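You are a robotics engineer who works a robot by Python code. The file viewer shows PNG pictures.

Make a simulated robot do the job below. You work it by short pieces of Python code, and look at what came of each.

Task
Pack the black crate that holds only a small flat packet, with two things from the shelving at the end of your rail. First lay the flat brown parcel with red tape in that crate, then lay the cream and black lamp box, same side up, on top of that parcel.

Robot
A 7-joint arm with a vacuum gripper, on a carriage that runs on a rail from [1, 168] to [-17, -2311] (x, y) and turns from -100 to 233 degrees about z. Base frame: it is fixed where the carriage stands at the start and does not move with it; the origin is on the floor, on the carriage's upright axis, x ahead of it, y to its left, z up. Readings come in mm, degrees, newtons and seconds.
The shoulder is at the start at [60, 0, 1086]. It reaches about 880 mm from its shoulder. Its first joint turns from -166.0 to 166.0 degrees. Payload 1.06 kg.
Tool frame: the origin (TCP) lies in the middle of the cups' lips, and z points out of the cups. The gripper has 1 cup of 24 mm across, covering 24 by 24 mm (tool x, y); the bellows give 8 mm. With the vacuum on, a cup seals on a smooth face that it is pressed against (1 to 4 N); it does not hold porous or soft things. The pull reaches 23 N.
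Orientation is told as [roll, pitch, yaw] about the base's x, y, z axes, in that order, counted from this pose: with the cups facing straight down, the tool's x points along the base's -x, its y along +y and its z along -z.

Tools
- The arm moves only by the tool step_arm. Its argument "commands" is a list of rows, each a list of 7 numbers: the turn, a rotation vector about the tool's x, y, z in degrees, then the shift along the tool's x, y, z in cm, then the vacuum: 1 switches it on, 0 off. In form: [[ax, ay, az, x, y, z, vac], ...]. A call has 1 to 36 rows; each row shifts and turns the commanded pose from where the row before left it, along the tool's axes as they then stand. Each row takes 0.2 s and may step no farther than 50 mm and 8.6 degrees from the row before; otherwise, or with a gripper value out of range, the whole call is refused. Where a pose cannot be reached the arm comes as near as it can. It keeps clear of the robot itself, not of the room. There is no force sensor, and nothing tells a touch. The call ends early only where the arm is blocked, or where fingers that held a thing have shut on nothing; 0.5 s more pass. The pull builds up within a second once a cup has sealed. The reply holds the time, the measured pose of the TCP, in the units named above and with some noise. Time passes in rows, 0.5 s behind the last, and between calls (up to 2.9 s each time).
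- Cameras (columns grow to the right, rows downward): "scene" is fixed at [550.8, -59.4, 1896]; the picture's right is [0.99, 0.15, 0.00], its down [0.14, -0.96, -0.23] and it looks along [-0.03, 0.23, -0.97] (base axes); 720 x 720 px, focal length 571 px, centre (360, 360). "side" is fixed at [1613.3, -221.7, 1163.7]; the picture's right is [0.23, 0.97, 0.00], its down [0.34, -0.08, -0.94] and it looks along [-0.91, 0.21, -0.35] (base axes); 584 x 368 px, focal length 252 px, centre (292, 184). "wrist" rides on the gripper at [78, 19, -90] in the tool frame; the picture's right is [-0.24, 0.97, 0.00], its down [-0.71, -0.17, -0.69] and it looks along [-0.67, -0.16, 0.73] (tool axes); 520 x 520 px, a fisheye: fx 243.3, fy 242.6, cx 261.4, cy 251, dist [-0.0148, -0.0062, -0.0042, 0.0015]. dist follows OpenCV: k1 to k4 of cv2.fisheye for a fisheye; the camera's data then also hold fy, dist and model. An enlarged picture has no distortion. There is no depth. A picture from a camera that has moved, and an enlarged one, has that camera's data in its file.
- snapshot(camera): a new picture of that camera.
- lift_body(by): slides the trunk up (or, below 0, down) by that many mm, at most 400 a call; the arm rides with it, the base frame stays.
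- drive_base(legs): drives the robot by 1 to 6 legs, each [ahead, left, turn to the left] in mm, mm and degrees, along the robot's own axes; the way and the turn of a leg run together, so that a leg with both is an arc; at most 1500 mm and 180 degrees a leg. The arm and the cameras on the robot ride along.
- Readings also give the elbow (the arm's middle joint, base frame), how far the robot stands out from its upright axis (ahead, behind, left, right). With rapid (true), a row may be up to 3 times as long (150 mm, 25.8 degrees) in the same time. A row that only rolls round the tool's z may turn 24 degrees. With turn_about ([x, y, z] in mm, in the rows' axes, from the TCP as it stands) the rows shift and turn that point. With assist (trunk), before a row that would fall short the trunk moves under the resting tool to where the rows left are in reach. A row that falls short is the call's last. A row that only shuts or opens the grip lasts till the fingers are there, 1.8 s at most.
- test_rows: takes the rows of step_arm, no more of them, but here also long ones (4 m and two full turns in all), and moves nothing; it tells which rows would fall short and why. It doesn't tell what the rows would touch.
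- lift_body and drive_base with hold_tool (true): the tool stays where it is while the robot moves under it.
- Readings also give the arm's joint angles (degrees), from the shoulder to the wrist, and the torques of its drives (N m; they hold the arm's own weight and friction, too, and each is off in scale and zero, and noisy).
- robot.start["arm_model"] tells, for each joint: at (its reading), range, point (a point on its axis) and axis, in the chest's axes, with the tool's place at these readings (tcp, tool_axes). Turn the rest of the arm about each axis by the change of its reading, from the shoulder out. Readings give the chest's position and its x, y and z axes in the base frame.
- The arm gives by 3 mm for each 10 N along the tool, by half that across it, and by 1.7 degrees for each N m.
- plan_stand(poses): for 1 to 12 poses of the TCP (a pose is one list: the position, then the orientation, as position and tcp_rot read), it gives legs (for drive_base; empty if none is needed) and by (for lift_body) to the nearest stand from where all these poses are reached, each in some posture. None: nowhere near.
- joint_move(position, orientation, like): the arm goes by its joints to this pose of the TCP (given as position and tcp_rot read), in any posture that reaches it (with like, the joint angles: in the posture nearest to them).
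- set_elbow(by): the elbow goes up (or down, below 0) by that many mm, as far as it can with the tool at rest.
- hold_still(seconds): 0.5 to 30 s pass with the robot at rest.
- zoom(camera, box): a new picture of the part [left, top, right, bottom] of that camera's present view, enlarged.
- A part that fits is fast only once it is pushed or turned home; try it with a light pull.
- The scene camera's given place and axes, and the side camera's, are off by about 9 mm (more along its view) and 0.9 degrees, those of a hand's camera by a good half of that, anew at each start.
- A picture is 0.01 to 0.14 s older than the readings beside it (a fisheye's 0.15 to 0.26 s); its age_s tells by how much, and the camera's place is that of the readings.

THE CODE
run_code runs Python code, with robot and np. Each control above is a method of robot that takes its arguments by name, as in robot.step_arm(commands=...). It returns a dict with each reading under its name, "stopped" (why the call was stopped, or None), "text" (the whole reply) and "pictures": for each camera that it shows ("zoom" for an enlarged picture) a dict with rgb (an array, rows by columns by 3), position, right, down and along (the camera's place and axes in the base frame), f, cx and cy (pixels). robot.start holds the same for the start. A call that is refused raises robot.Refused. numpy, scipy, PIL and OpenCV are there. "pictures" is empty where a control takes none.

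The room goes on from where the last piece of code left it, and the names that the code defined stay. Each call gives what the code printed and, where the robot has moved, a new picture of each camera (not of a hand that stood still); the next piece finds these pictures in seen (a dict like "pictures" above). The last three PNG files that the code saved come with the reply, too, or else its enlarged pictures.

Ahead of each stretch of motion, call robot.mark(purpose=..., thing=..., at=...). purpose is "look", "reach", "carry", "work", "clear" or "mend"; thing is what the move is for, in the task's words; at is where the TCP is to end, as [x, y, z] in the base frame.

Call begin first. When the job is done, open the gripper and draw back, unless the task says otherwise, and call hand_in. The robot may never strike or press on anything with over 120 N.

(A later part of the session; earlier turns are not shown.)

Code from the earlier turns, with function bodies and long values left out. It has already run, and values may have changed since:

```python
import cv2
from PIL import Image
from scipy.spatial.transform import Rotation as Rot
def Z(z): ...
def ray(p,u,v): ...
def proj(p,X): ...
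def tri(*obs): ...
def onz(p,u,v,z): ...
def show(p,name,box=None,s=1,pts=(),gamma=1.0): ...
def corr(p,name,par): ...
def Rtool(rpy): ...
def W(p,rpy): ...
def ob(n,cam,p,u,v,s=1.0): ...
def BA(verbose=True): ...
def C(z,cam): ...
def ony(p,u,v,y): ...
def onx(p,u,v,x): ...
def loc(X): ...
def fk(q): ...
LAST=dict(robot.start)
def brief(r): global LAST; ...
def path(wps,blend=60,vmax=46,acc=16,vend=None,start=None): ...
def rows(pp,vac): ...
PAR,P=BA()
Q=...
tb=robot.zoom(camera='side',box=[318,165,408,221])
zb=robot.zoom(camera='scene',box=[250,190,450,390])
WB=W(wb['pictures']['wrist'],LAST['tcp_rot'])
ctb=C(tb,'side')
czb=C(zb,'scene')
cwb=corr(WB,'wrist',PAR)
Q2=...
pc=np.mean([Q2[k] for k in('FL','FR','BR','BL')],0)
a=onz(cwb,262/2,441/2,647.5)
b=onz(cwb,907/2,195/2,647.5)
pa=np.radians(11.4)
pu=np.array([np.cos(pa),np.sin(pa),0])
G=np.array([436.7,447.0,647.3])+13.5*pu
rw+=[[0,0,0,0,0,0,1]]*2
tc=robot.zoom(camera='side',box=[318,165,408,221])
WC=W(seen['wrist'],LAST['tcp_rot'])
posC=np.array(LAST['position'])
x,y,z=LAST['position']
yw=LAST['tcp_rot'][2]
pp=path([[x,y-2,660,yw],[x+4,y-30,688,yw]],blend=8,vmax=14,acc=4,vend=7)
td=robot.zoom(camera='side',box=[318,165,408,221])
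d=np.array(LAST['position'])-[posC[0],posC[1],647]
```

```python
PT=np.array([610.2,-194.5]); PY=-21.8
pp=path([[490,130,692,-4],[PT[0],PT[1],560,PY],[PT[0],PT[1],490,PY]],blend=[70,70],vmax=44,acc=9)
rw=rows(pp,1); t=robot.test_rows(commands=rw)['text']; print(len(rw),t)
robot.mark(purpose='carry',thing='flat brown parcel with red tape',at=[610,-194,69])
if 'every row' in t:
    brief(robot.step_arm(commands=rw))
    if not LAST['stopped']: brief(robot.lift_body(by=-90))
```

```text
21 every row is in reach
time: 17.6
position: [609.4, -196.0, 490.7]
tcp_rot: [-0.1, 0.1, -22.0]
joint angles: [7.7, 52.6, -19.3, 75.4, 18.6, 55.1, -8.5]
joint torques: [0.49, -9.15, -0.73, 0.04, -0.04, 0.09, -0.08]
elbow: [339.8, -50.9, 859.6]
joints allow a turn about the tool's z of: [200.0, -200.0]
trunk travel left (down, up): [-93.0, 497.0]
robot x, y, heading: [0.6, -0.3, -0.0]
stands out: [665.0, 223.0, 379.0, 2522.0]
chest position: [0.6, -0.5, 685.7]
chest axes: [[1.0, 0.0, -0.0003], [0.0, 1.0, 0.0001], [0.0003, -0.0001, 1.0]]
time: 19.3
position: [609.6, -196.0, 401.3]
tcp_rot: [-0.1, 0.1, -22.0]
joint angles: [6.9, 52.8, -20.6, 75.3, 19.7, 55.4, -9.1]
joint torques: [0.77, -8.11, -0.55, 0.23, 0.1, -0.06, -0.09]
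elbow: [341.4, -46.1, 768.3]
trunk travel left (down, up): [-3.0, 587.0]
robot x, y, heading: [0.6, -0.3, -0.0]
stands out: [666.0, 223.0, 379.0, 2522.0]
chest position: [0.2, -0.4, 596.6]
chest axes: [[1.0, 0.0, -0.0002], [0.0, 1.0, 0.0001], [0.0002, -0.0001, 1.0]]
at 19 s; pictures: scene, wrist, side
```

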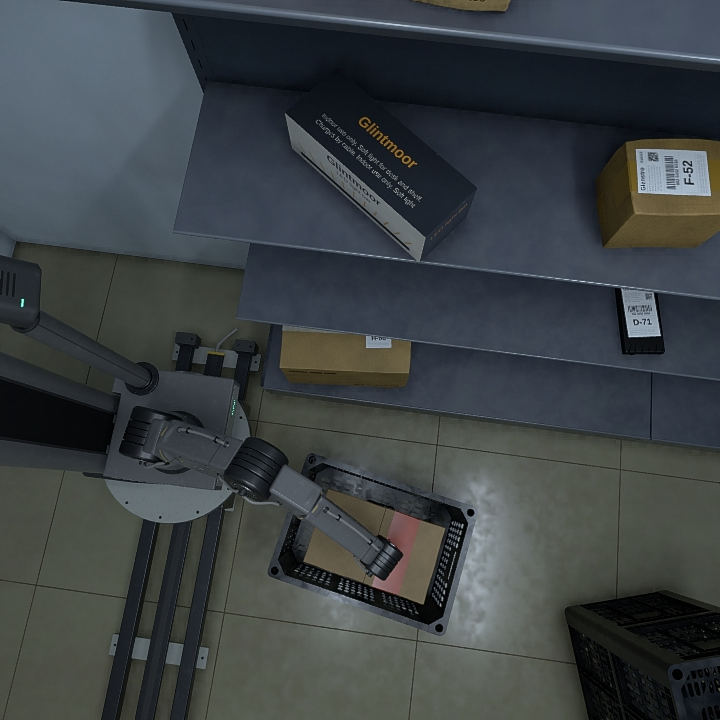

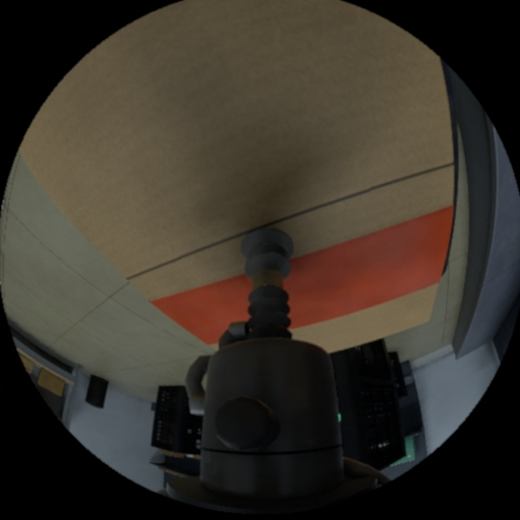

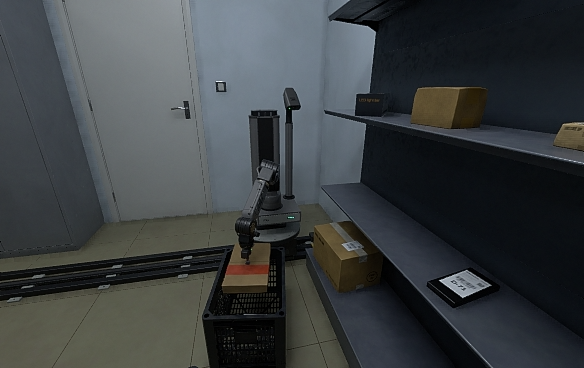

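```python
WD=W(seen['wrist'],LAST['tcp_rot']); posD=np.array(LAST['position'])
Rz=Rot.from_euler('z',LAST['tcp_rot'][2]-0.4,degrees=True).as_matrix()
QD={k:posD+Rz@(q-[posC[0],posC[1],647]) for k,q in Q2.items()}
te=robot.zoom(camera='side',box=[180,235,320,325]); show(Z(te),'a.png',None,2,[proj(C(te,'side'),x) for x in [posD]+list(QD.values())+[P['h%d'%i] for i in range(4)]],gamma=.6)
ze=robot.zoom(camera='scene',box=[250,420,490,660]); show(Z(ze),'b.png',None,1,[proj(C(ze,'scene'),x) for x in list(QD.values())+[P['h%d'%i] for i in range(4)]],gamma=.7)
for w,pos,uv in [(WC,posC,[(125,285),(461,169),(432,324)]),(WD,posD,[(128,279),(454,163),(430,321)])]:
    c=corr(w,'wrist',PAR)
    for dz in(-2,0,2,4):
        a,b,e=[onz(c,*u,pos[2]+dz) for u in uv]; print(dz,np.linalg.norm(a-b),np.linalg.norm(e-b))
pp=path([[PT[0],PT[1],70,PY]],vmax=40,acc=12,vend=4); print(len(pp),robot.test_rows(commands=rows(pp,1))['text'])
```

```text
-2 200.50648157827578 166.5817236059159
0 195.7812311280308 162.6559634096594
2 191.05598067778595 158.730203213403
4 186.3307302275411 154.80444301714647
-2 190.90242722828168 162.8252868579989
0 186.47150416690013 159.04604565614434
2 182.04058110551853 155.26680445428977
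4 177.609658044137 151.48756325243508
16 every row is in reach
at 19 s; pictures: scene, wrist, side, a.png, b.png
```

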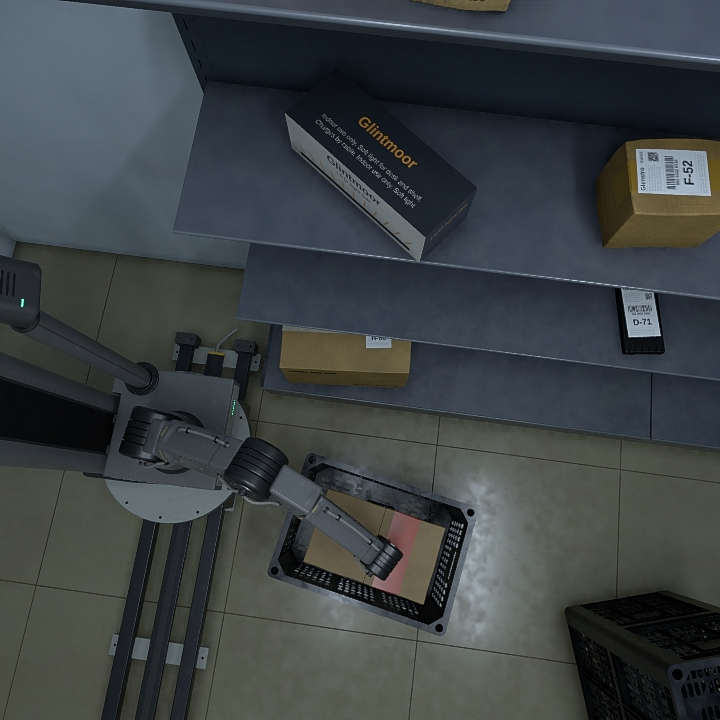

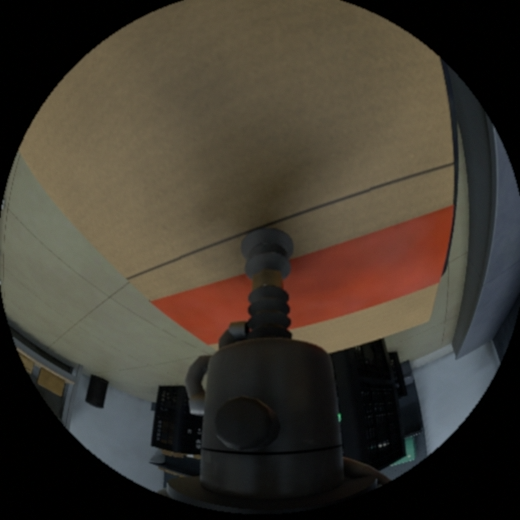

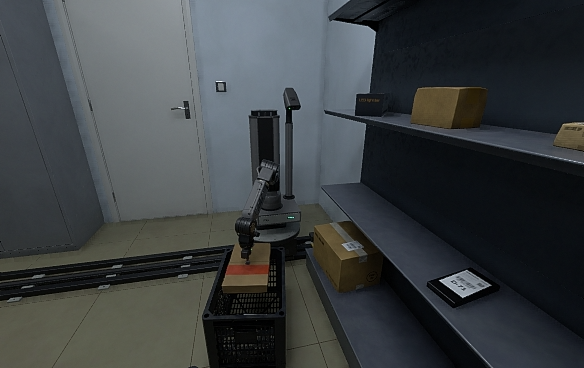

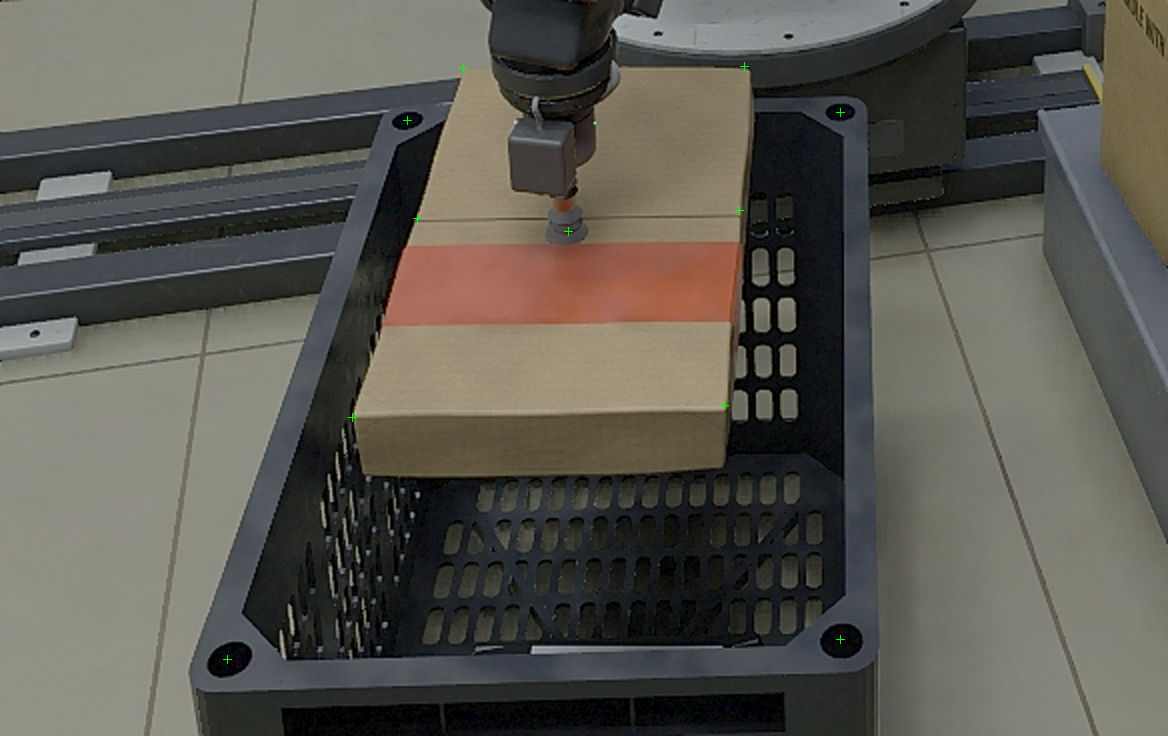

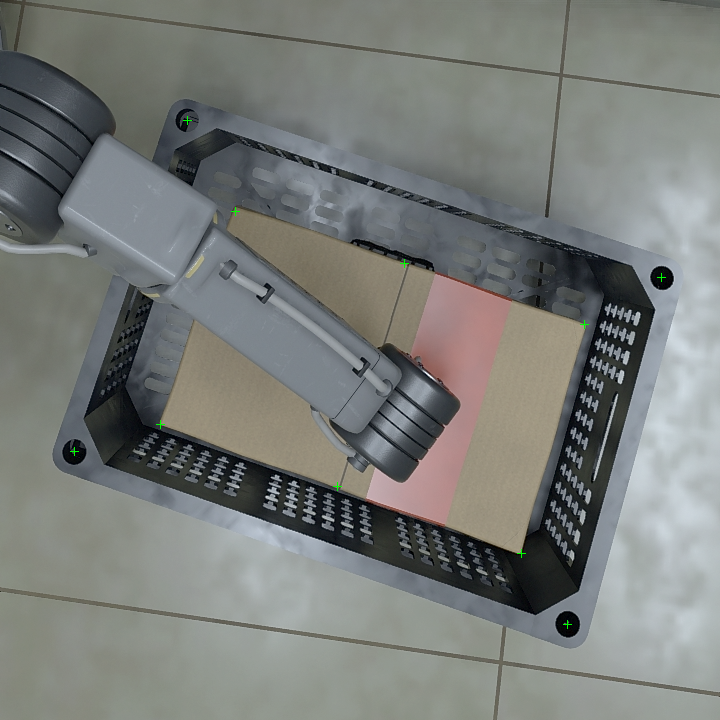

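```python
robot.mark(purpose='carry',thing='flat brown parcel with red tape',at=[610,-194,70])
brief(robot.step_arm(commands=rows(pp,1)))
WE=W(robot.snapshot(camera='wrist')['pictures']['wrist'],LAST['tcp_rot'])
def pair(ps,name,box=[200,190,340,330],s=3):
    Image.fromarray(np.hstack([cv2.resize((255*(p['rgb'][box[1]:box[3],box[0]:box[2]]/255.)**.6).astype(np.uint8),None,fx=s,fy=s,interpolation=cv2.INTER_CUBIC) for p in ps])).save(name)
pair([WC,WD,WE],'a.png')
```

```text
time: 22.4
position: [609.1, -192.9, 74.0]
tcp_rot: [-0.1, 0.1, -22.0]
joint angles: [13.8, 100.5, -15.0, 37.9, 21.7, 43.4, -5.1]
joint torques: [-0.53, -2.84, 0.44, 2.47, 0.21, -0.51, -0.02]
elbow: [368.4, -83.8, 497.8]
joints allow a turn about the tool's z of: [190.0, -180.0]
trunk travel left (down, up): [-3.0, 587.0]
robot x, y, heading: [0.6, -0.3, -0.0]
stands out: [666.0, 223.0, 379.0, 2522.0]
chest position: [-0.2, -0.3, 596.9]
chest axes: [[1.0, 0.0, 0.0005], [0.0, 1.0, -0.0002], [-0.0005, 0.0002, 1.0]]
at 22 s; pictures: scene, wrist, side, a.png
```

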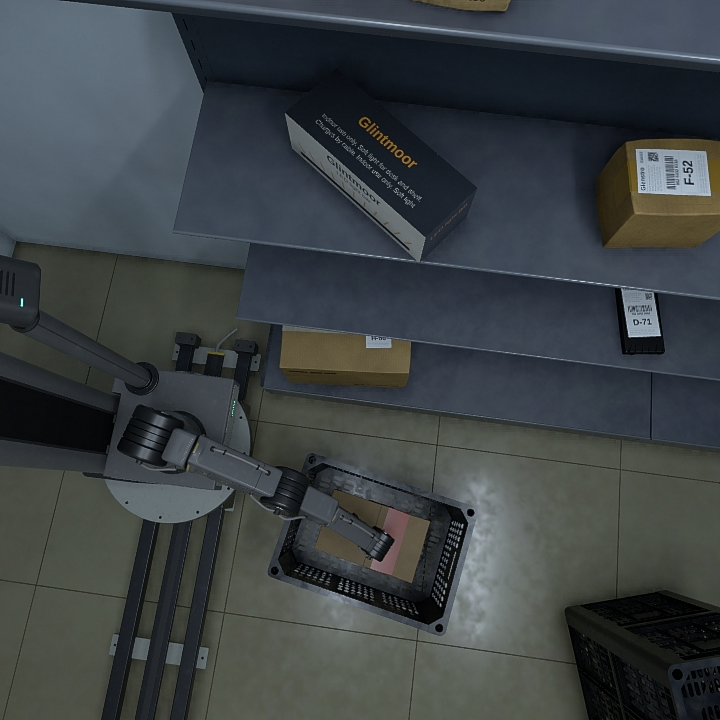

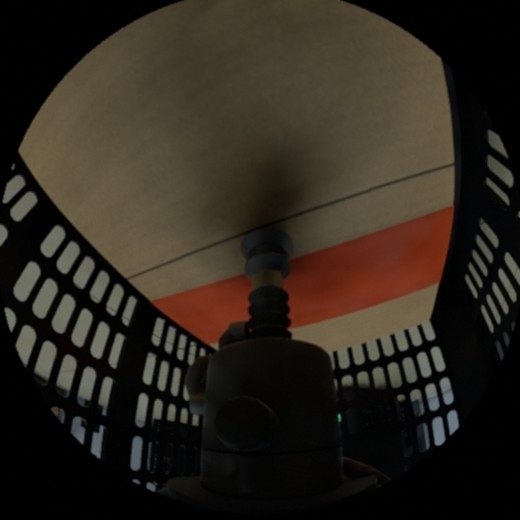

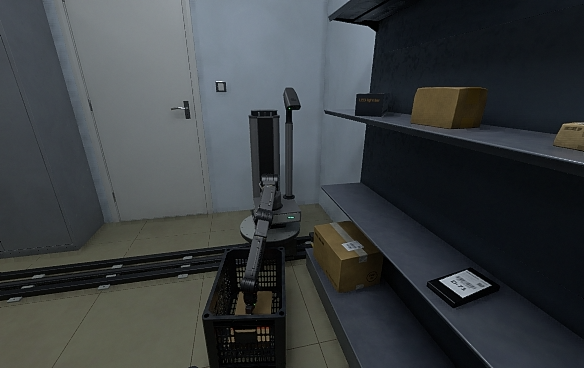

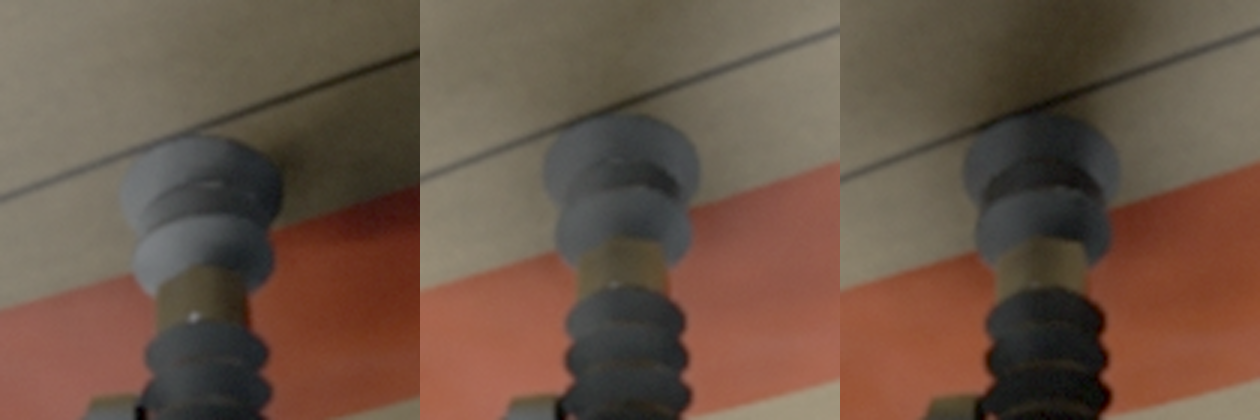

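```python
x,y,z=LAST['position']; yw=LAST['tcp_rot'][2]; posE=np.array(LAST['position'])
pp=path([[x,y,440,yw],[520,165,635,yw]],blend=90,vmax=47,acc=14)
rw=[[0,0,0,0,0,0,0]]*4+rows(pp,0); t=robot.test_rows(commands=rw)['text']; print(len(rw),t)
robot.mark(purpose='clear',thing='flat brown parcel with red tape',at=[520,165,635])
if 'every row' in t: brief(robot.step_arm(commands=rw))
QE={k:q-posD+posE for k,q in QD.items()}
zf=robot.zoom(camera='scene',box=[250,420,490,660]); show(Z(zf),'a.png',None,1,[proj(C(zf,'scene'),x) for x in list(QE.values())+[P['h%d'%i] for i in range(4)]],gamma=.7)
tf=robot.zoom(camera='side',box=[200,270,310,340]); show(Z(tf),'b.png',None,2,[proj(C(tf,'side'),x) for x in list(QE.values())],gamma=.6)
zg=robot.zoom(camera='scene',box=[260,40,500,280]); show(Z(zg),'c.png',None,1,[proj(C(zg,'scene'),P[n]) for n in('tFL','tFR','tBL','tBR','bFL','bFR')],gamma=.7)
```

```text
24 every row is in reach
time: 28.0
position: [520.2, 160.6, 629.7]
tcp_rot: [-0.1, 0.0, -22.0]
joint angles: [-33.7, 20.1, -18.3, 87.9, 6.4, 73.0, 36.6]
joint torques: [0.71, -13.73, -1.47, -6.17, 0.11, -0.04, -0.08]
elbow: [188.5, 73.4, 895.7]
joints allow a turn about the tool's z of: [170.0, -220.0]
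trunk travel left (down, up): [-3.0, 587.0]
robot x, y, heading: [0.6, -0.3, -0.0]
stands out: [566.0, 223.0, 379.0, 2522.0]
chest position: [0.1, -0.4, 596.4]
chest axes: [[1.0, 0.0, 0.0], [0.0, 1.0, 0.0], [0.0, 0.0, 1.0]]
at 28 s; pictures: scene, wrist, side, a.png, b.png, c.png
```

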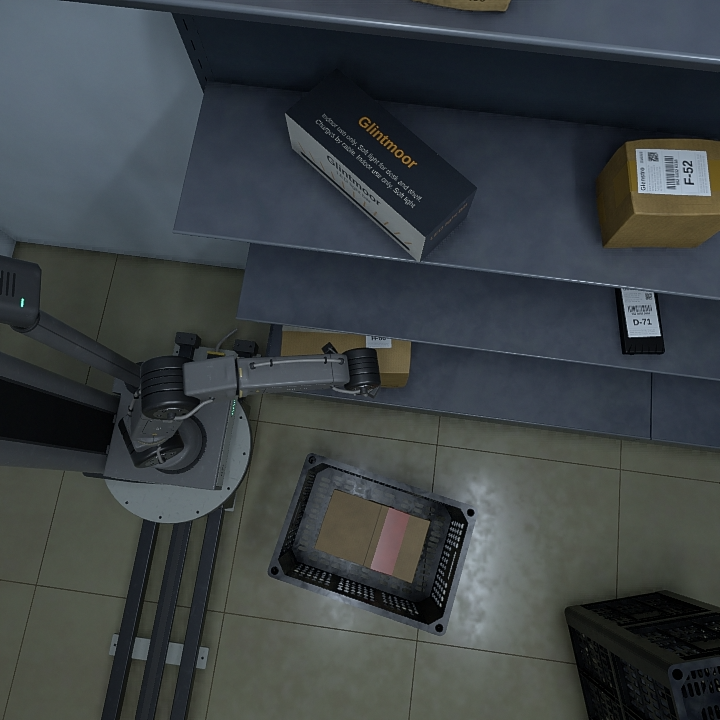

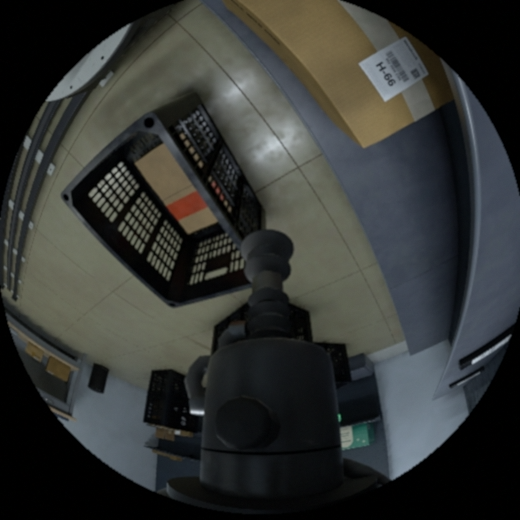

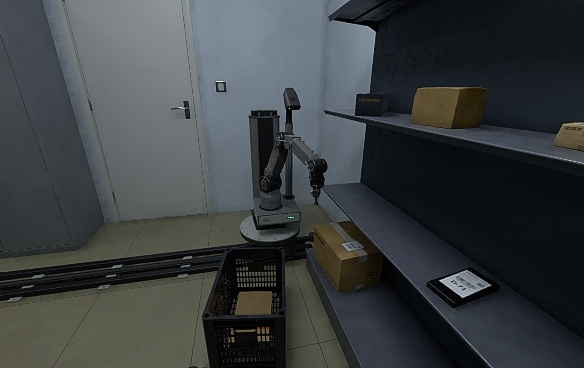

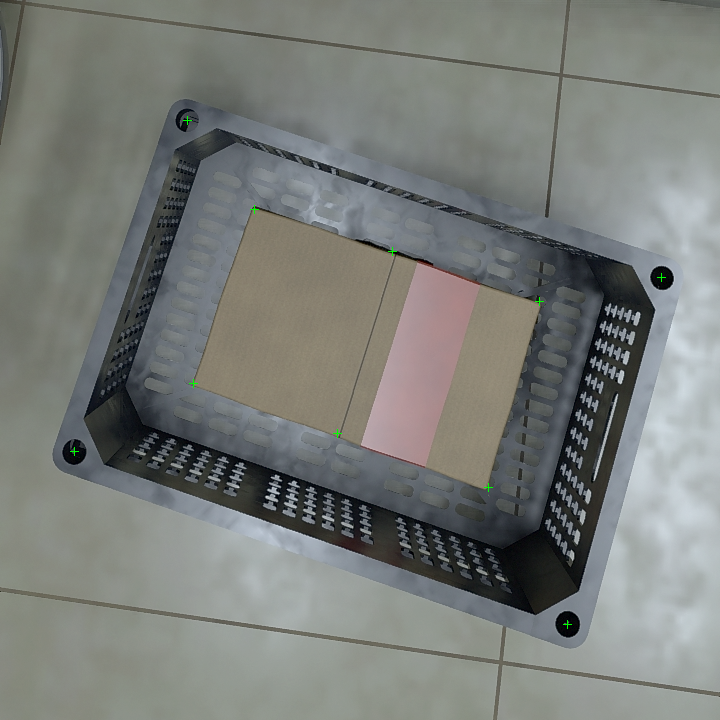

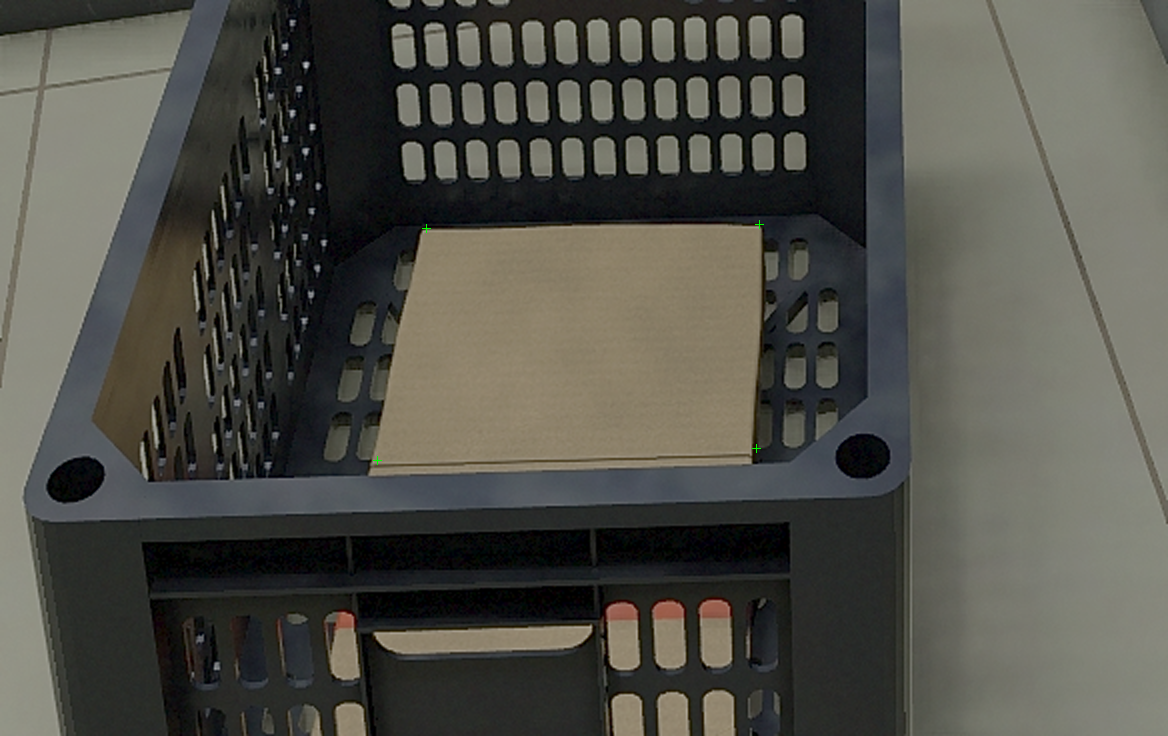

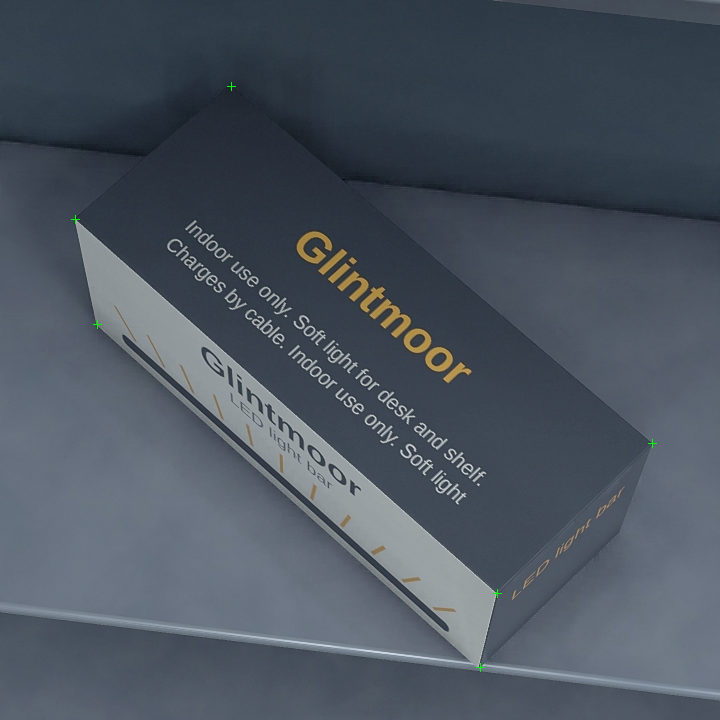

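```python
LC=np.mean([P[n] for n in('tFL','tFR','tBL','tBR')],0); print(LC)
robot.mark(purpose='reach',thing='cream and black lamp box',at=[float(v) for v in LC])
brief(robot.lift_body(by=400))
if not LAST['stopped']: brief(robot.lift_body(by=165))
if not LAST['stopped']:
    chk=robot.zoom(camera='scene',box=[260,40,500,280])
    df=np.abs(cv2.GaussianBlur(Z(chk)['rgb'],(0,0),2).astype(float)-cv2.GaussianBlur(Z(zg)['rgb'],(0,0),2))[:520].max(2)
    print('changed px',(df>40).sum())
    pp=path([[LC[0],LC[1],1190,-22],[LC[0],LC[1],1176,-22]],blend=40,vmax=44,acc=14,vend=8)
    rw=rows(pp,0); t=robot.test_rows(commands=rw)['text']; print(len(rw),t)
    if 'every row' in t and (df>40).sum()<500:
        brief(robot.step_arm(commands=rw))
zh=robot.zoom(camera='scene',box=[260,40,500,280]); show(Z(zh),'a.png',None,1,[proj(C(zh,'scene'),P[n]) for n in('tFL','tFR','tBL','tBR','bFL','bFR')],gamma=.7)
th=robot.zoom(camera='side',box=[290,10,450,130]); show(Z(th),'b.png',None,2,[proj(C(th,'side'),P[n]) for n in('tFR','tBL','tBR','bFR')]+[proj(C(th,'side'),LAST['position'])],gamma=.6)
```

```text
[ 516.8  421.9 1155.1]
time: 33.3
position: [521.2, 160.9, 1030.0]
tcp_rot: [-0.2, -0.1, -22.0]
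joint angles: [-35.5, 20.5, -20.8, 87.9, 7.4, 73.0, 35.8]
joint torques: [0.71, -13.91, -1.39, -6.21, -0.01, -0.08, -0.01]
elbow: [187.5, 76.9, 1295.0]
trunk travel left (down, up): [-403.0, 187.0]
robot x, y, heading: [0.6, -0.3, -0.0]
stands out: [566.0, 223.0, 379.0, 2522.0]
chest position: [-0.5, -0.1, 996.0]
chest axes: [[1.0, 0.0, 0.0], [0.0, 1.0, 0.0], [0.0, 0.0, 1.0]]
time: 35.9
position: [519.8, 160.6, 1193.9]
tcp_rot: [-0.2, -0.1, -22.0]
joint angles: [-35.8, 20.5, -21.2, 87.9, 7.6, 73.0, 35.7]
joint torques: [0.37, -13.82, -1.44, -6.34, -0.05, 0.08, -0.01]
elbow: [189.7, 75.9, 1456.0]
trunk travel left (down, up): [-568.0, 22.0]
robot x, y, heading: [0.6, -0.3, -0.0]
stands out: [566.0, 223.0, 379.0, 2522.0]
chest position: [0.7, -0.1, 1160.7]
chest axes: [[1.0, 0.0, 0.0], [0.0, 1.0, 0.0], [0.0, 0.0, 1.0]]
changed px 7578
11 every row is in reach
at 36 s; pictures: scene, wrist, side, a.png, b.png
```

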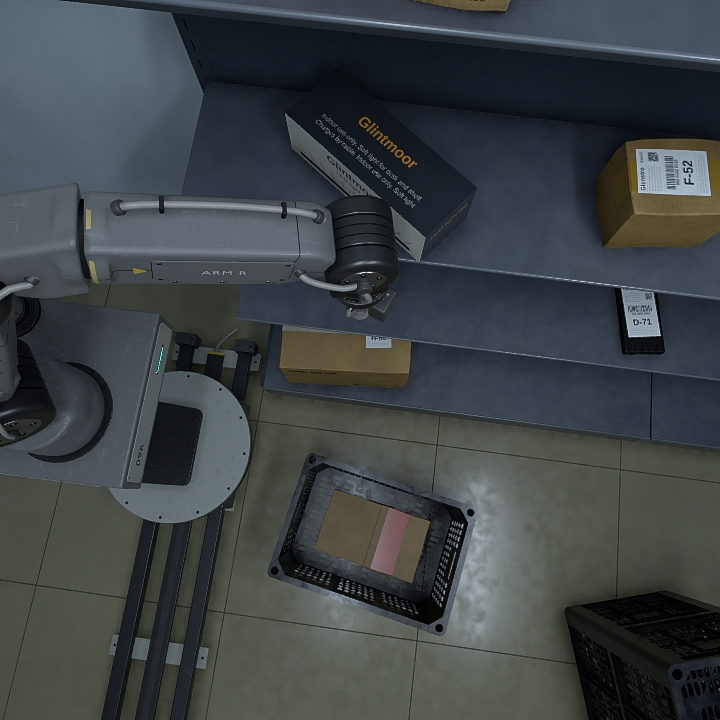

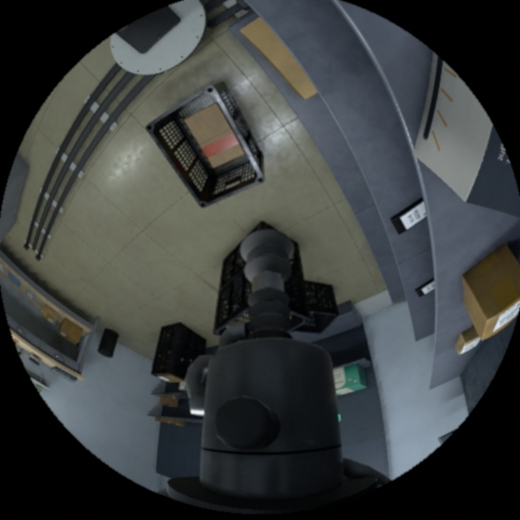

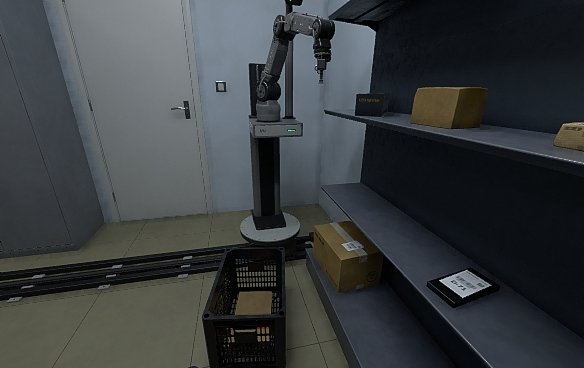

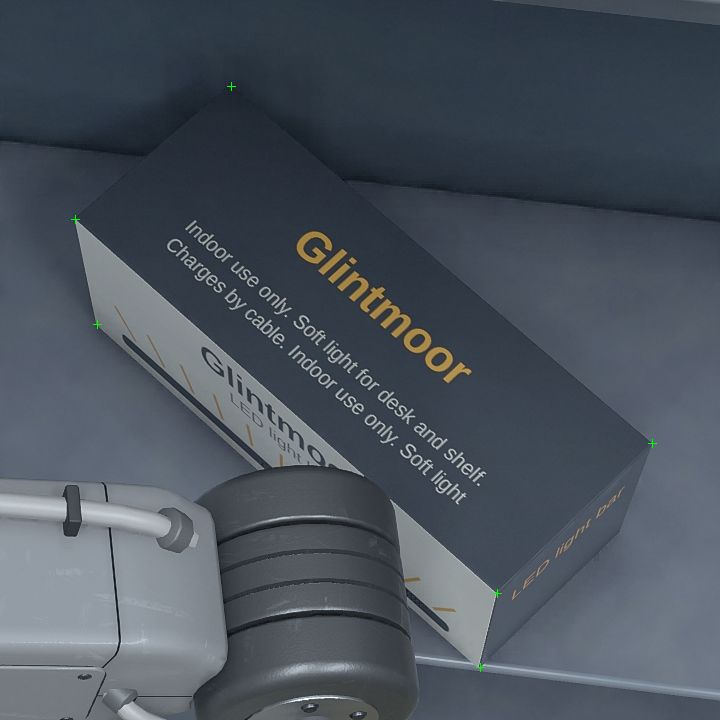

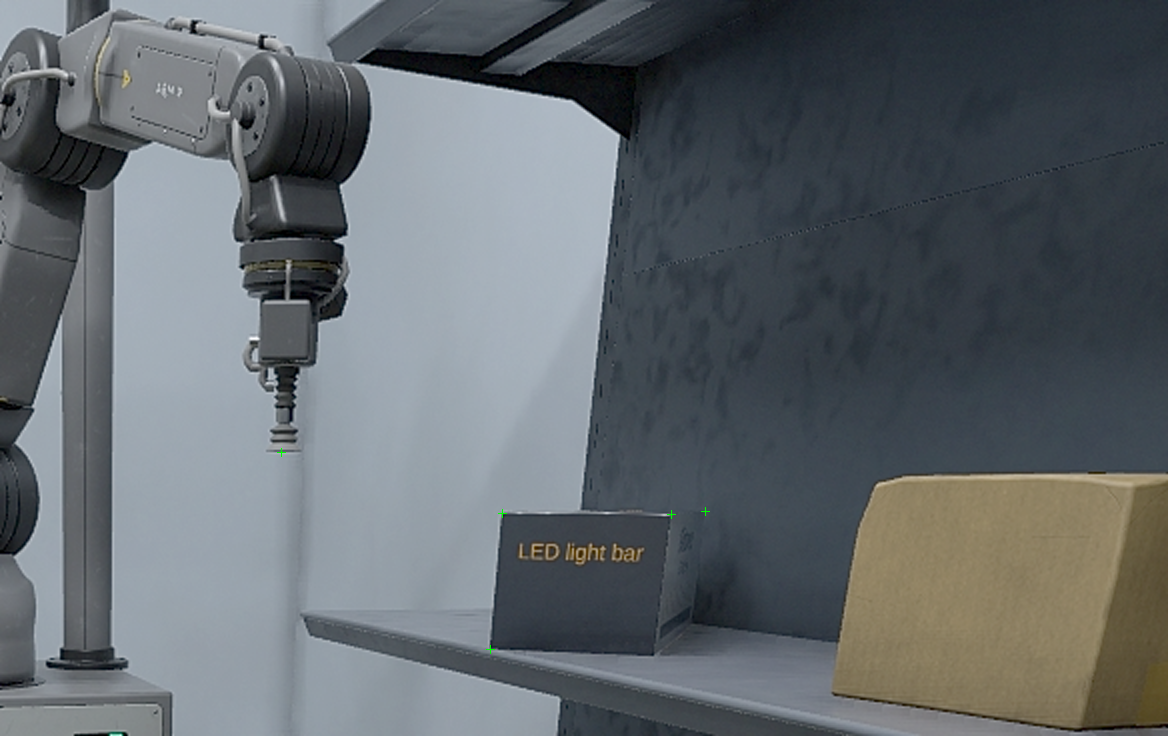

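```python
robot.mark(purpose='reach',thing='cream and black lamp box',at=[float(v) for v in LC])
brief(robot.step_arm(commands=rw))
zh=robot.zoom(camera='scene',box=[260,40,500,280]); show(Z(zh),'a.png',None,1,[proj(C(zh,'scene'),P[n]) for n in('tFL','tFR','tBL','tBR','bFL','bFR')],gamma=.7)
th=robot.zoom(camera='side',box=[290,10,450,130]); show(Z(th),'b.png',None,2,[proj(C(th,'side'),P[n]) for n in('tFR','tBL','tBR','bFR')]+[proj(C(th,'side'),LAST['position'])],gamma=.6)
WF=W(robot.snapshot(camera='wrist')['pictures']['wrist'],LAST['tcp_rot']); show(WF,'c.png',None,1,[proj(corr(WF,'wrist',PAR),x) for x in [LC,P['tFR'],P['tBR'],(P['tFR']+P['tFL'])/2,(P['tBR']+P['tBL'])/2]],gamma=.6)
```

```text
time: 38.4
position: [517.3, 423.4, 1177.6]
tcp_rot: [-0.2, 0.0, -22.1]
joint angles: [-48.0, 49.5, -13.3, 43.0, 10.1, 88.3, 61.0]
joint torques: [0.07, -20.21, -1.63, -6.02, 0.0, -0.1, -0.11]
elbow: [249.1, 199.0, 1347.9]
joints allow a turn about the tool's z of: [120.0, -240.0]
trunk travel left (down, up): [-568.0, 22.0]
robot x, y, heading: [0.6, -0.3, -0.0]
stands out: [571.0, 223.0, 496.0, 2522.0]
chest position: [0.8, -0.1, 1160.8]
chest axes: [[1.0, 0.0, 0.0], [0.0, 1.0, 0.0], [0.0, 0.0, 1.0]]
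at 38 s; pictures: scene, wrist, side, a.png, b.png, c.png
```

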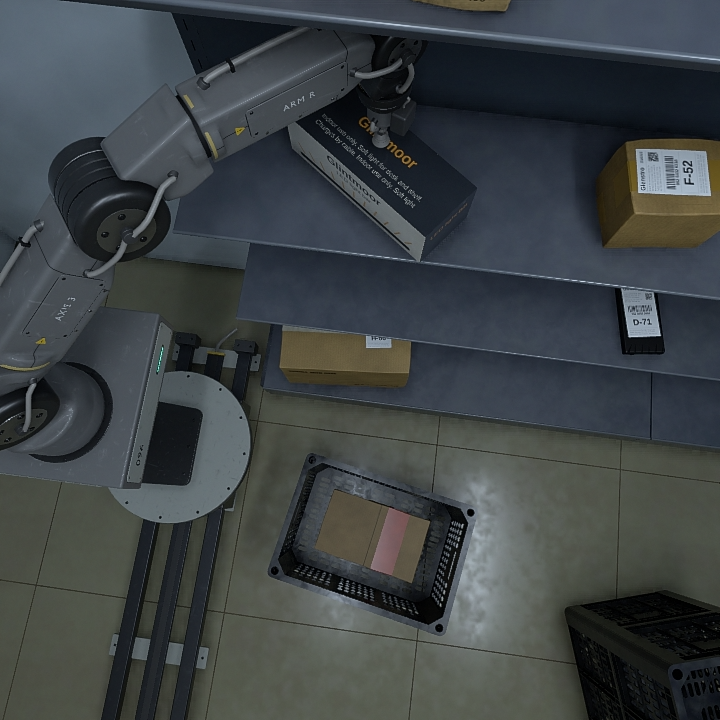

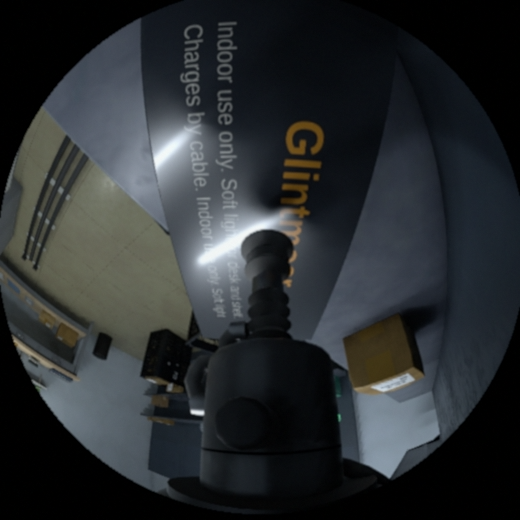

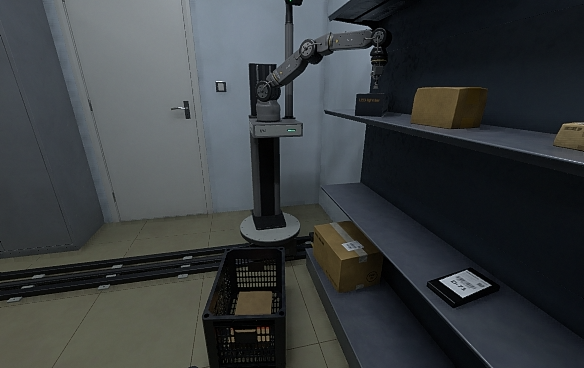

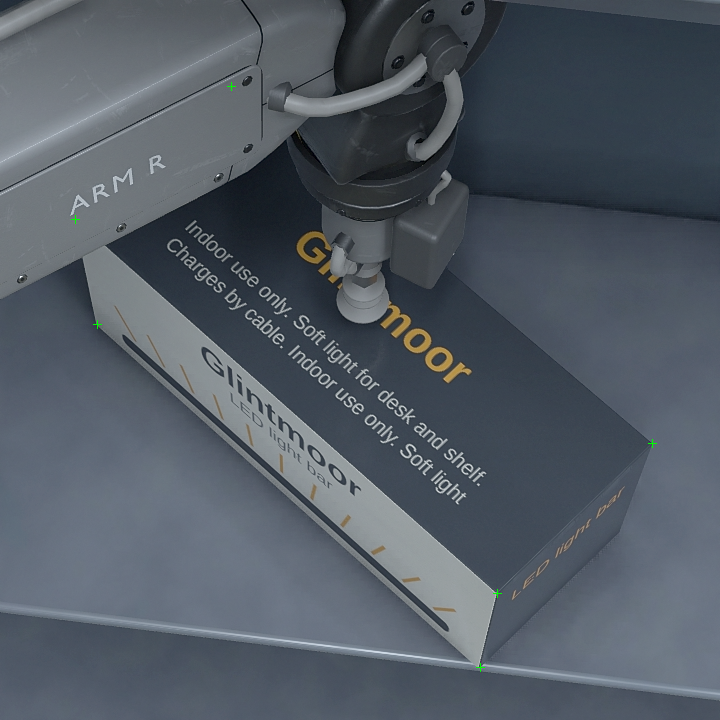

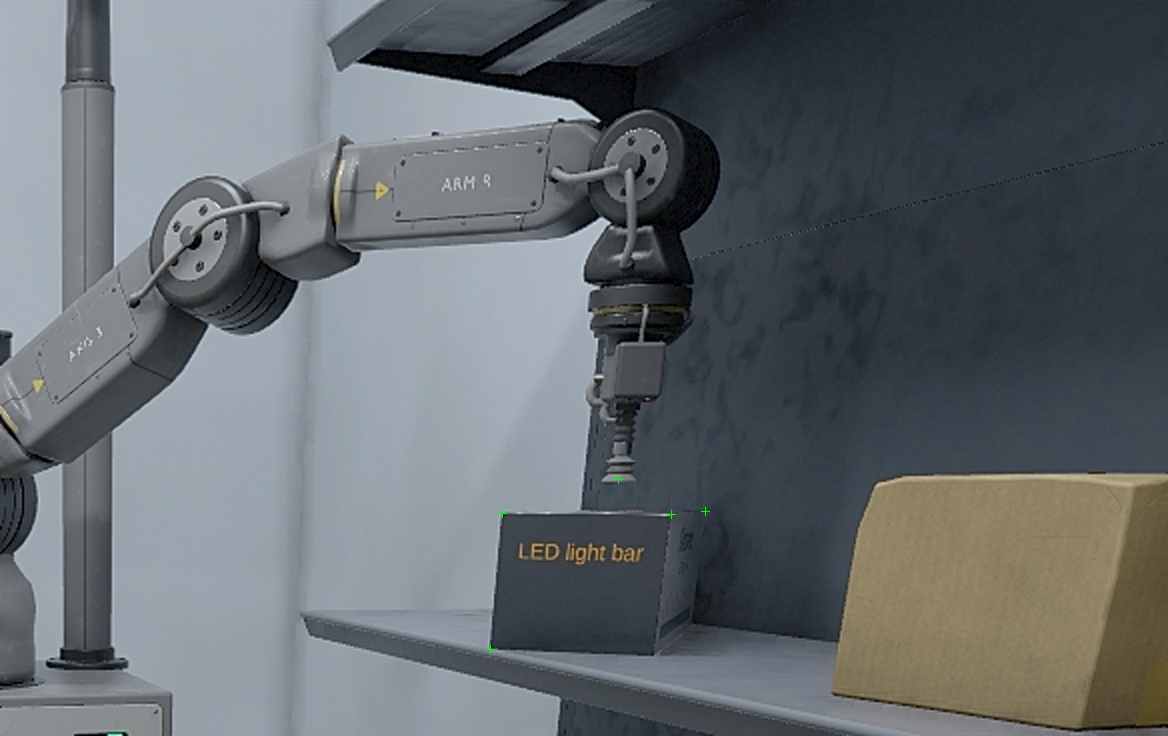

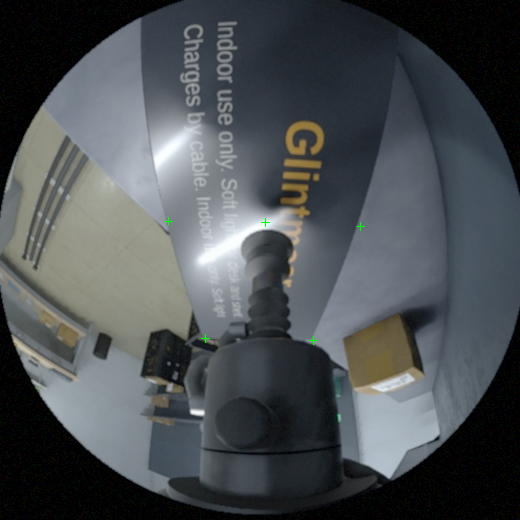

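```python
yw=LAST['tcp_rot'][2]
pp=path([[LC[0],LC[1],1151,yw]],vmax=12,acc=8,vend=3)
rw=rows(pp,0)
for r in rw[-2:]: r[6]=1
rw+=[[0,0,0,0,0,0,1]]*2
robot.mark(purpose='reach',thing='cream and black lamp box',at=[float(v) for v in LC])
r=brief(robot.step_arm(commands=rw)); posG=np.array(LAST['position']); yawG=LAST['tcp_rot'][2]
WG=W(robot.snapshot(camera='wrist')['pictures']['wrist'],LAST['tcp_rot'])
if not LAST['stopped'] and LAST['joint torques'][3]>-2:
    x,y,z=posG
    pp=path([[x,y-1,1166,yawG],[x-2,y-14,1182,yawG]],blend=8,vmax=10,acc=4,vend=6)
    robot.mark(purpose='carry',thing='cream and black lamp box',at=[597,-188,161])
    brief(robot.step_arm(commands=rows(pp,1)))
WH=W(robot.snapshot(camera='wrist')['pictures']['wrist'],LAST['tcp_rot']); pair([WF,WG,WH],'a.png')
d=np.array(LAST['position'])-[posG[0],posG[1],1155]
th=robot.zoom(camera='side',box=[318,70,408,126]); show(Z(th),'b.png',None,2,[proj(C(th,'side'),P[n]+d) for n in('tFR','tBL','tBR','bFR')]+[proj(C(th,'side'),LAST['position'])],gamma=.6)
```

```text
time: 39.8
position: [517.2, 421.9, 1153.8]
tcp_rot: [0.0, -0.1, -21.9]
joint angles: [-48.5, 48.9, -13.2, 48.0, 10.0, 84.0, 60.7]
joint torques: [0.1, -4.2, -0.41, 2.83, 0.08, 0.03, -0.05]
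elbow: [250.1, 197.8, 1350.8]
joints allow a turn about the tool's z of: [120.0, -250.0]
trunk travel left (down, up): [-568.0, 22.0]
robot x, y, heading: [0.6, -0.3, -0.0]
stands out: [570.0, 223.0, 494.0, 2522.0]
chest position: [0.7, -0.2, 1160.8]
chest axes: [[1.0, 0.0, 0.0001], [0.0, 1.0, 0.0001], [-0.0001, -0.0001, 1.0]]
time: 41.5
position: [515.0, 407.9, 1178.4]
tcp_rot: [-0.1, -0.1, -22.1]
joint angles: [-48.0, 45.7, -13.4, 49.6, 9.5, 85.6, 59.8]
joint torques: [0.66, -8.29, -0.64, 0.5, 0.02, -0.11, -0.05]
elbow: [241.6, 190.2, 1367.3]
joints allow a turn about the tool's z of: [120.0, -250.0]
trunk travel left (down, up): [-568.0, 22.0]
robot x, y, heading: [0.6, -0.3, -0.0]
stands out: [568.0, 223.0, 480.0, 2522.0]
chest position: [1.0, 0.1, 1160.8]
chest axes: [[1.0, 0.0, -0.0002], [0.0, 1.0, -0.0002], [0.0002, 0.0002, 1.0]]
at 41 s; pictures: scene, wrist, side, a.png, b.png
```

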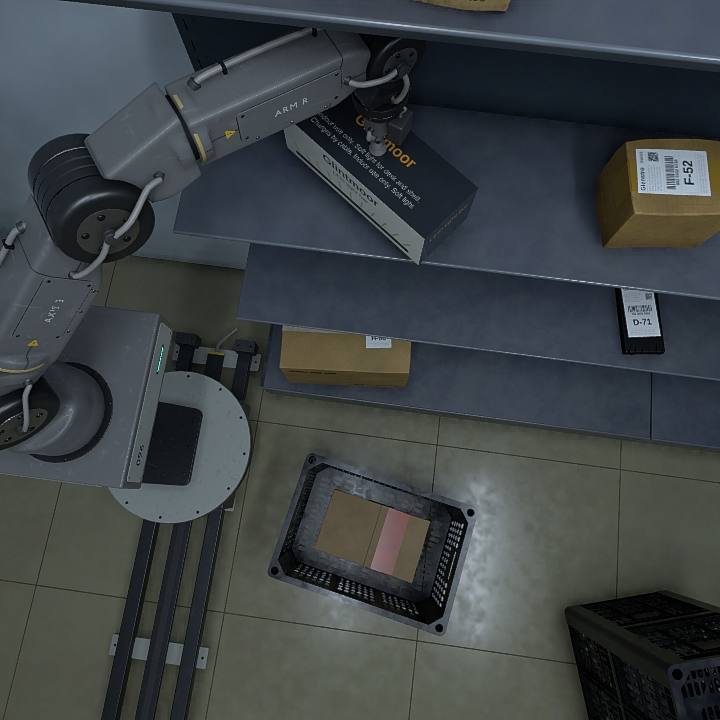

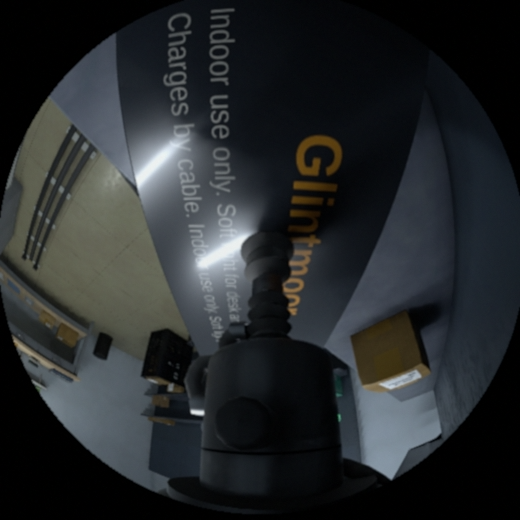

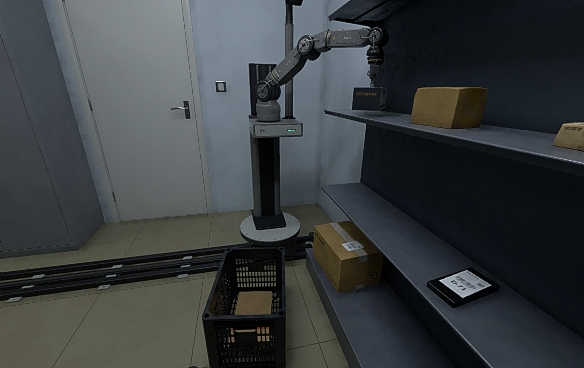

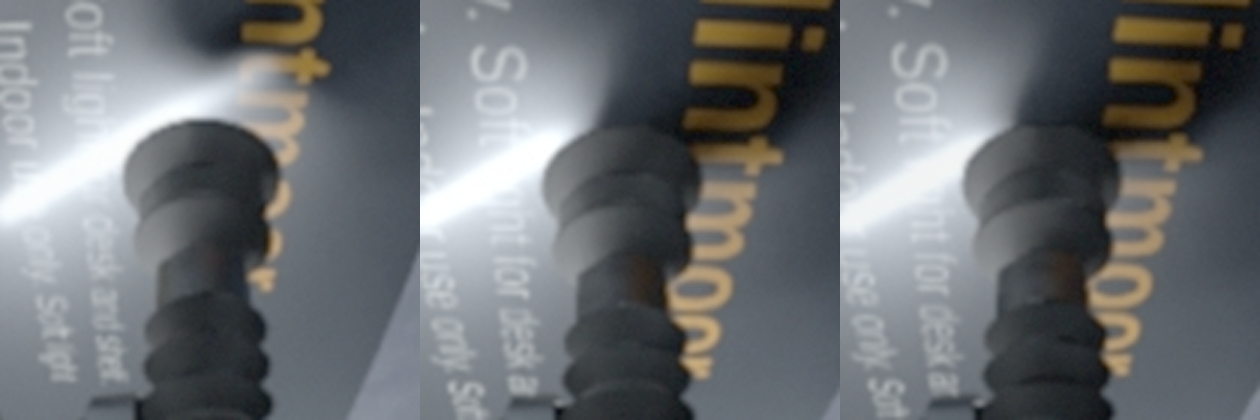

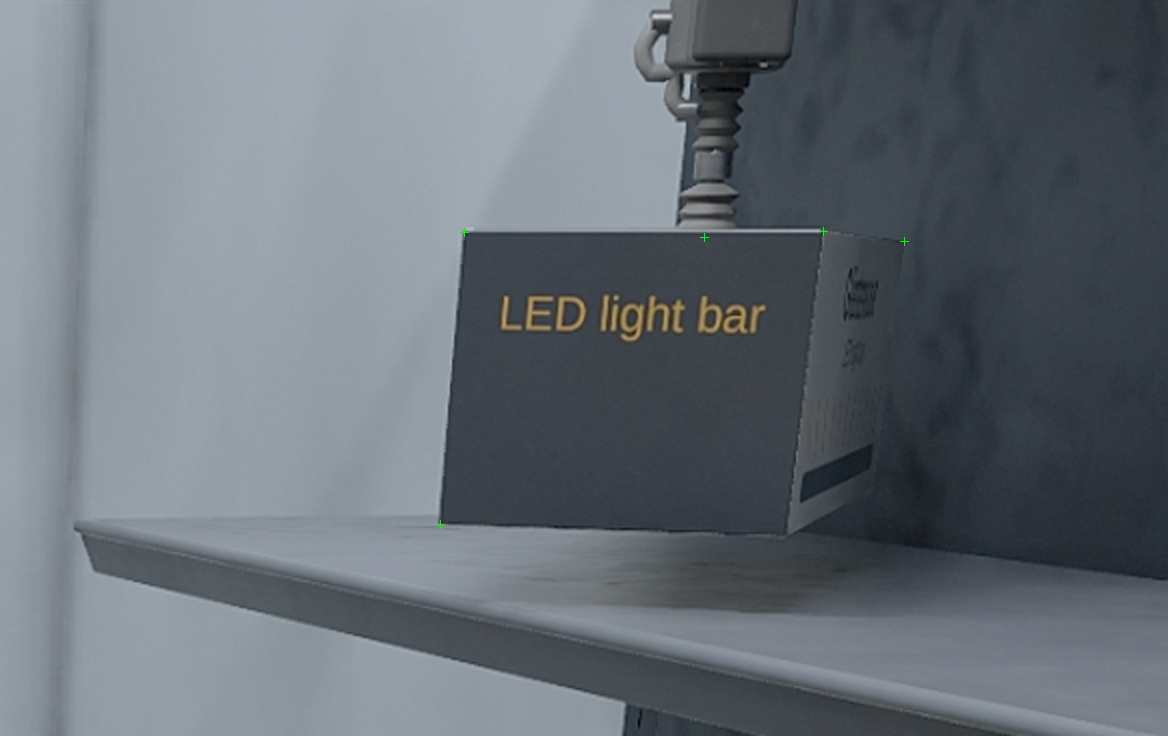

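```python
czf=C(zf,'scene'); PCn=np.mean([onz(czf,*uv,73) for uv in[(255,208),(540,301),(489,489),(193,383)]],0); print(PCn)
LT=np.array([597.0,-188.0]); LY=4.6
pp=path([[525,100,1184,-17],[LT[0],LT[1],1040,LY],[LT[0],LT[1],970,LY]],blend=[50,70],vmax=44,acc=9)
rw=rows(pp,1); t=robot.test_rows(commands=rw)['text']; print(len(rw),t)
robot.mark(purpose='carry',thing='cream and black lamp box',at=[597,-188,161])
if 'every row' in t:
    brief(robot.step_arm(commands=rw))
    if not LAST['stopped']: brief(robot.lift_body(by=-400))
    if not LAST['stopped']: brief(robot.lift_body(by=-115))
posI=np.array(LAST['position']); Rz=Rot.from_euler('z',LAST['tcp_rot'][2]-yawG,degrees=True).as_matrix()
LI={n:posI+Rz@(P[n]-[posG[0],posG[1],1155]) for n in('tFL','tFR','tBL','tBR','bFL','bFR')}
mk=list(LI.values())+[P['h%d'%i] for i in range(4)]+[QE[k] for k in('FL','FR','BL','BR')]
te=robot.zoom(camera='side',box=[180,225,320,325]); show(Z(te),'a.png',None,2,[proj(C(te,'side'),x) for x in mk],gamma=.6)
ze=robot.zoom(camera='scene',box=[250,420,490,660]); show(Z(ze),'b.png',None,1,[proj(C(ze,'scene'),x) for x in mk],gamma=.7)
```

```text
[ 598.4 -188.1   73. ]
21 every row is in reach
time: 46.1
position: [600.4, -186.3, 972.0]
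tcp_rot: [-0.1, 0.1, 5.0]
joint angles: [7.8, 50.0, -17.6, 78.8, 16.6, 53.6, -34.3]
joint torques: [0.99, -7.64, -0.53, 0.27, -0.03, -0.01, -0.06]
elbow: [333.0, -52.3, 1345.2]
joints allow a turn about the tool's z of: [230.0, -180.0]
trunk travel left (down, up): [-568.0, 22.0]
robot x, y, heading: [0.6, -0.3, -0.0]
stands out: [656.0, 223.0, 379.0, 2522.0]
chest position: [1.0, -0.1, 1161.1]
chest axes: [[1.0, 0.0, -0.0002], [0.0, 1.0, 0.0], [0.0002, 0.0, 1.0]]
time: 51.4
position: [600.9, -188.3, 571.5]
tcp_rot: [-0.1, 0.1, 5.0]
joint angles: [7.7, 50.2, -17.8, 78.5, 16.8, 53.8, -34.4]
joint torques: [0.47, -7.52, -0.55, 0.58, 0.03, -0.07, -0.07]
elbow: [330.6, -48.5, 944.5]
trunk travel left (down, up): [-168.0, 422.0]
robot x, y, heading: [0.6, -0.3, -0.0]
stands out: [657.0, 223.0, 379.0, 2522.0]
chest position: [0.4, -1.3, 761.3]
chest axes: [[1.0, 0.0, -0.0002], [0.0, 1.0, 0.0001], [0.0002, -0.0001, 1.0]]
time: 53.4
position: [600.7, -187.4, 458.3]
tcp_rot: [-0.1, 0.2, 5.0]
joint angles: [7.6, 50.1, -18.0, 78.5, 17.0, 54.0, -34.5]
joint torques: [0.58, -7.84, -0.62, 0.2, 0.02, -0.09, -0.06]
elbow: [335.6, -47.6, 834.3]
trunk travel left (down, up): [-53.0, 537.0]
robot x, y, heading: [0.6, -0.3, -0.0]
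stands out: [657.0, 223.0, 379.0, 2522.0]
chest position: [-0.9, -0.7, 646.8]
chest axes: [[1.0, 0.0, -0.0002], [0.0, 1.0, 0.0001], [0.0002, -0.0001, 1.0]]
at 53 s; pictures: scene, wrist, side, a.png, b.png
```

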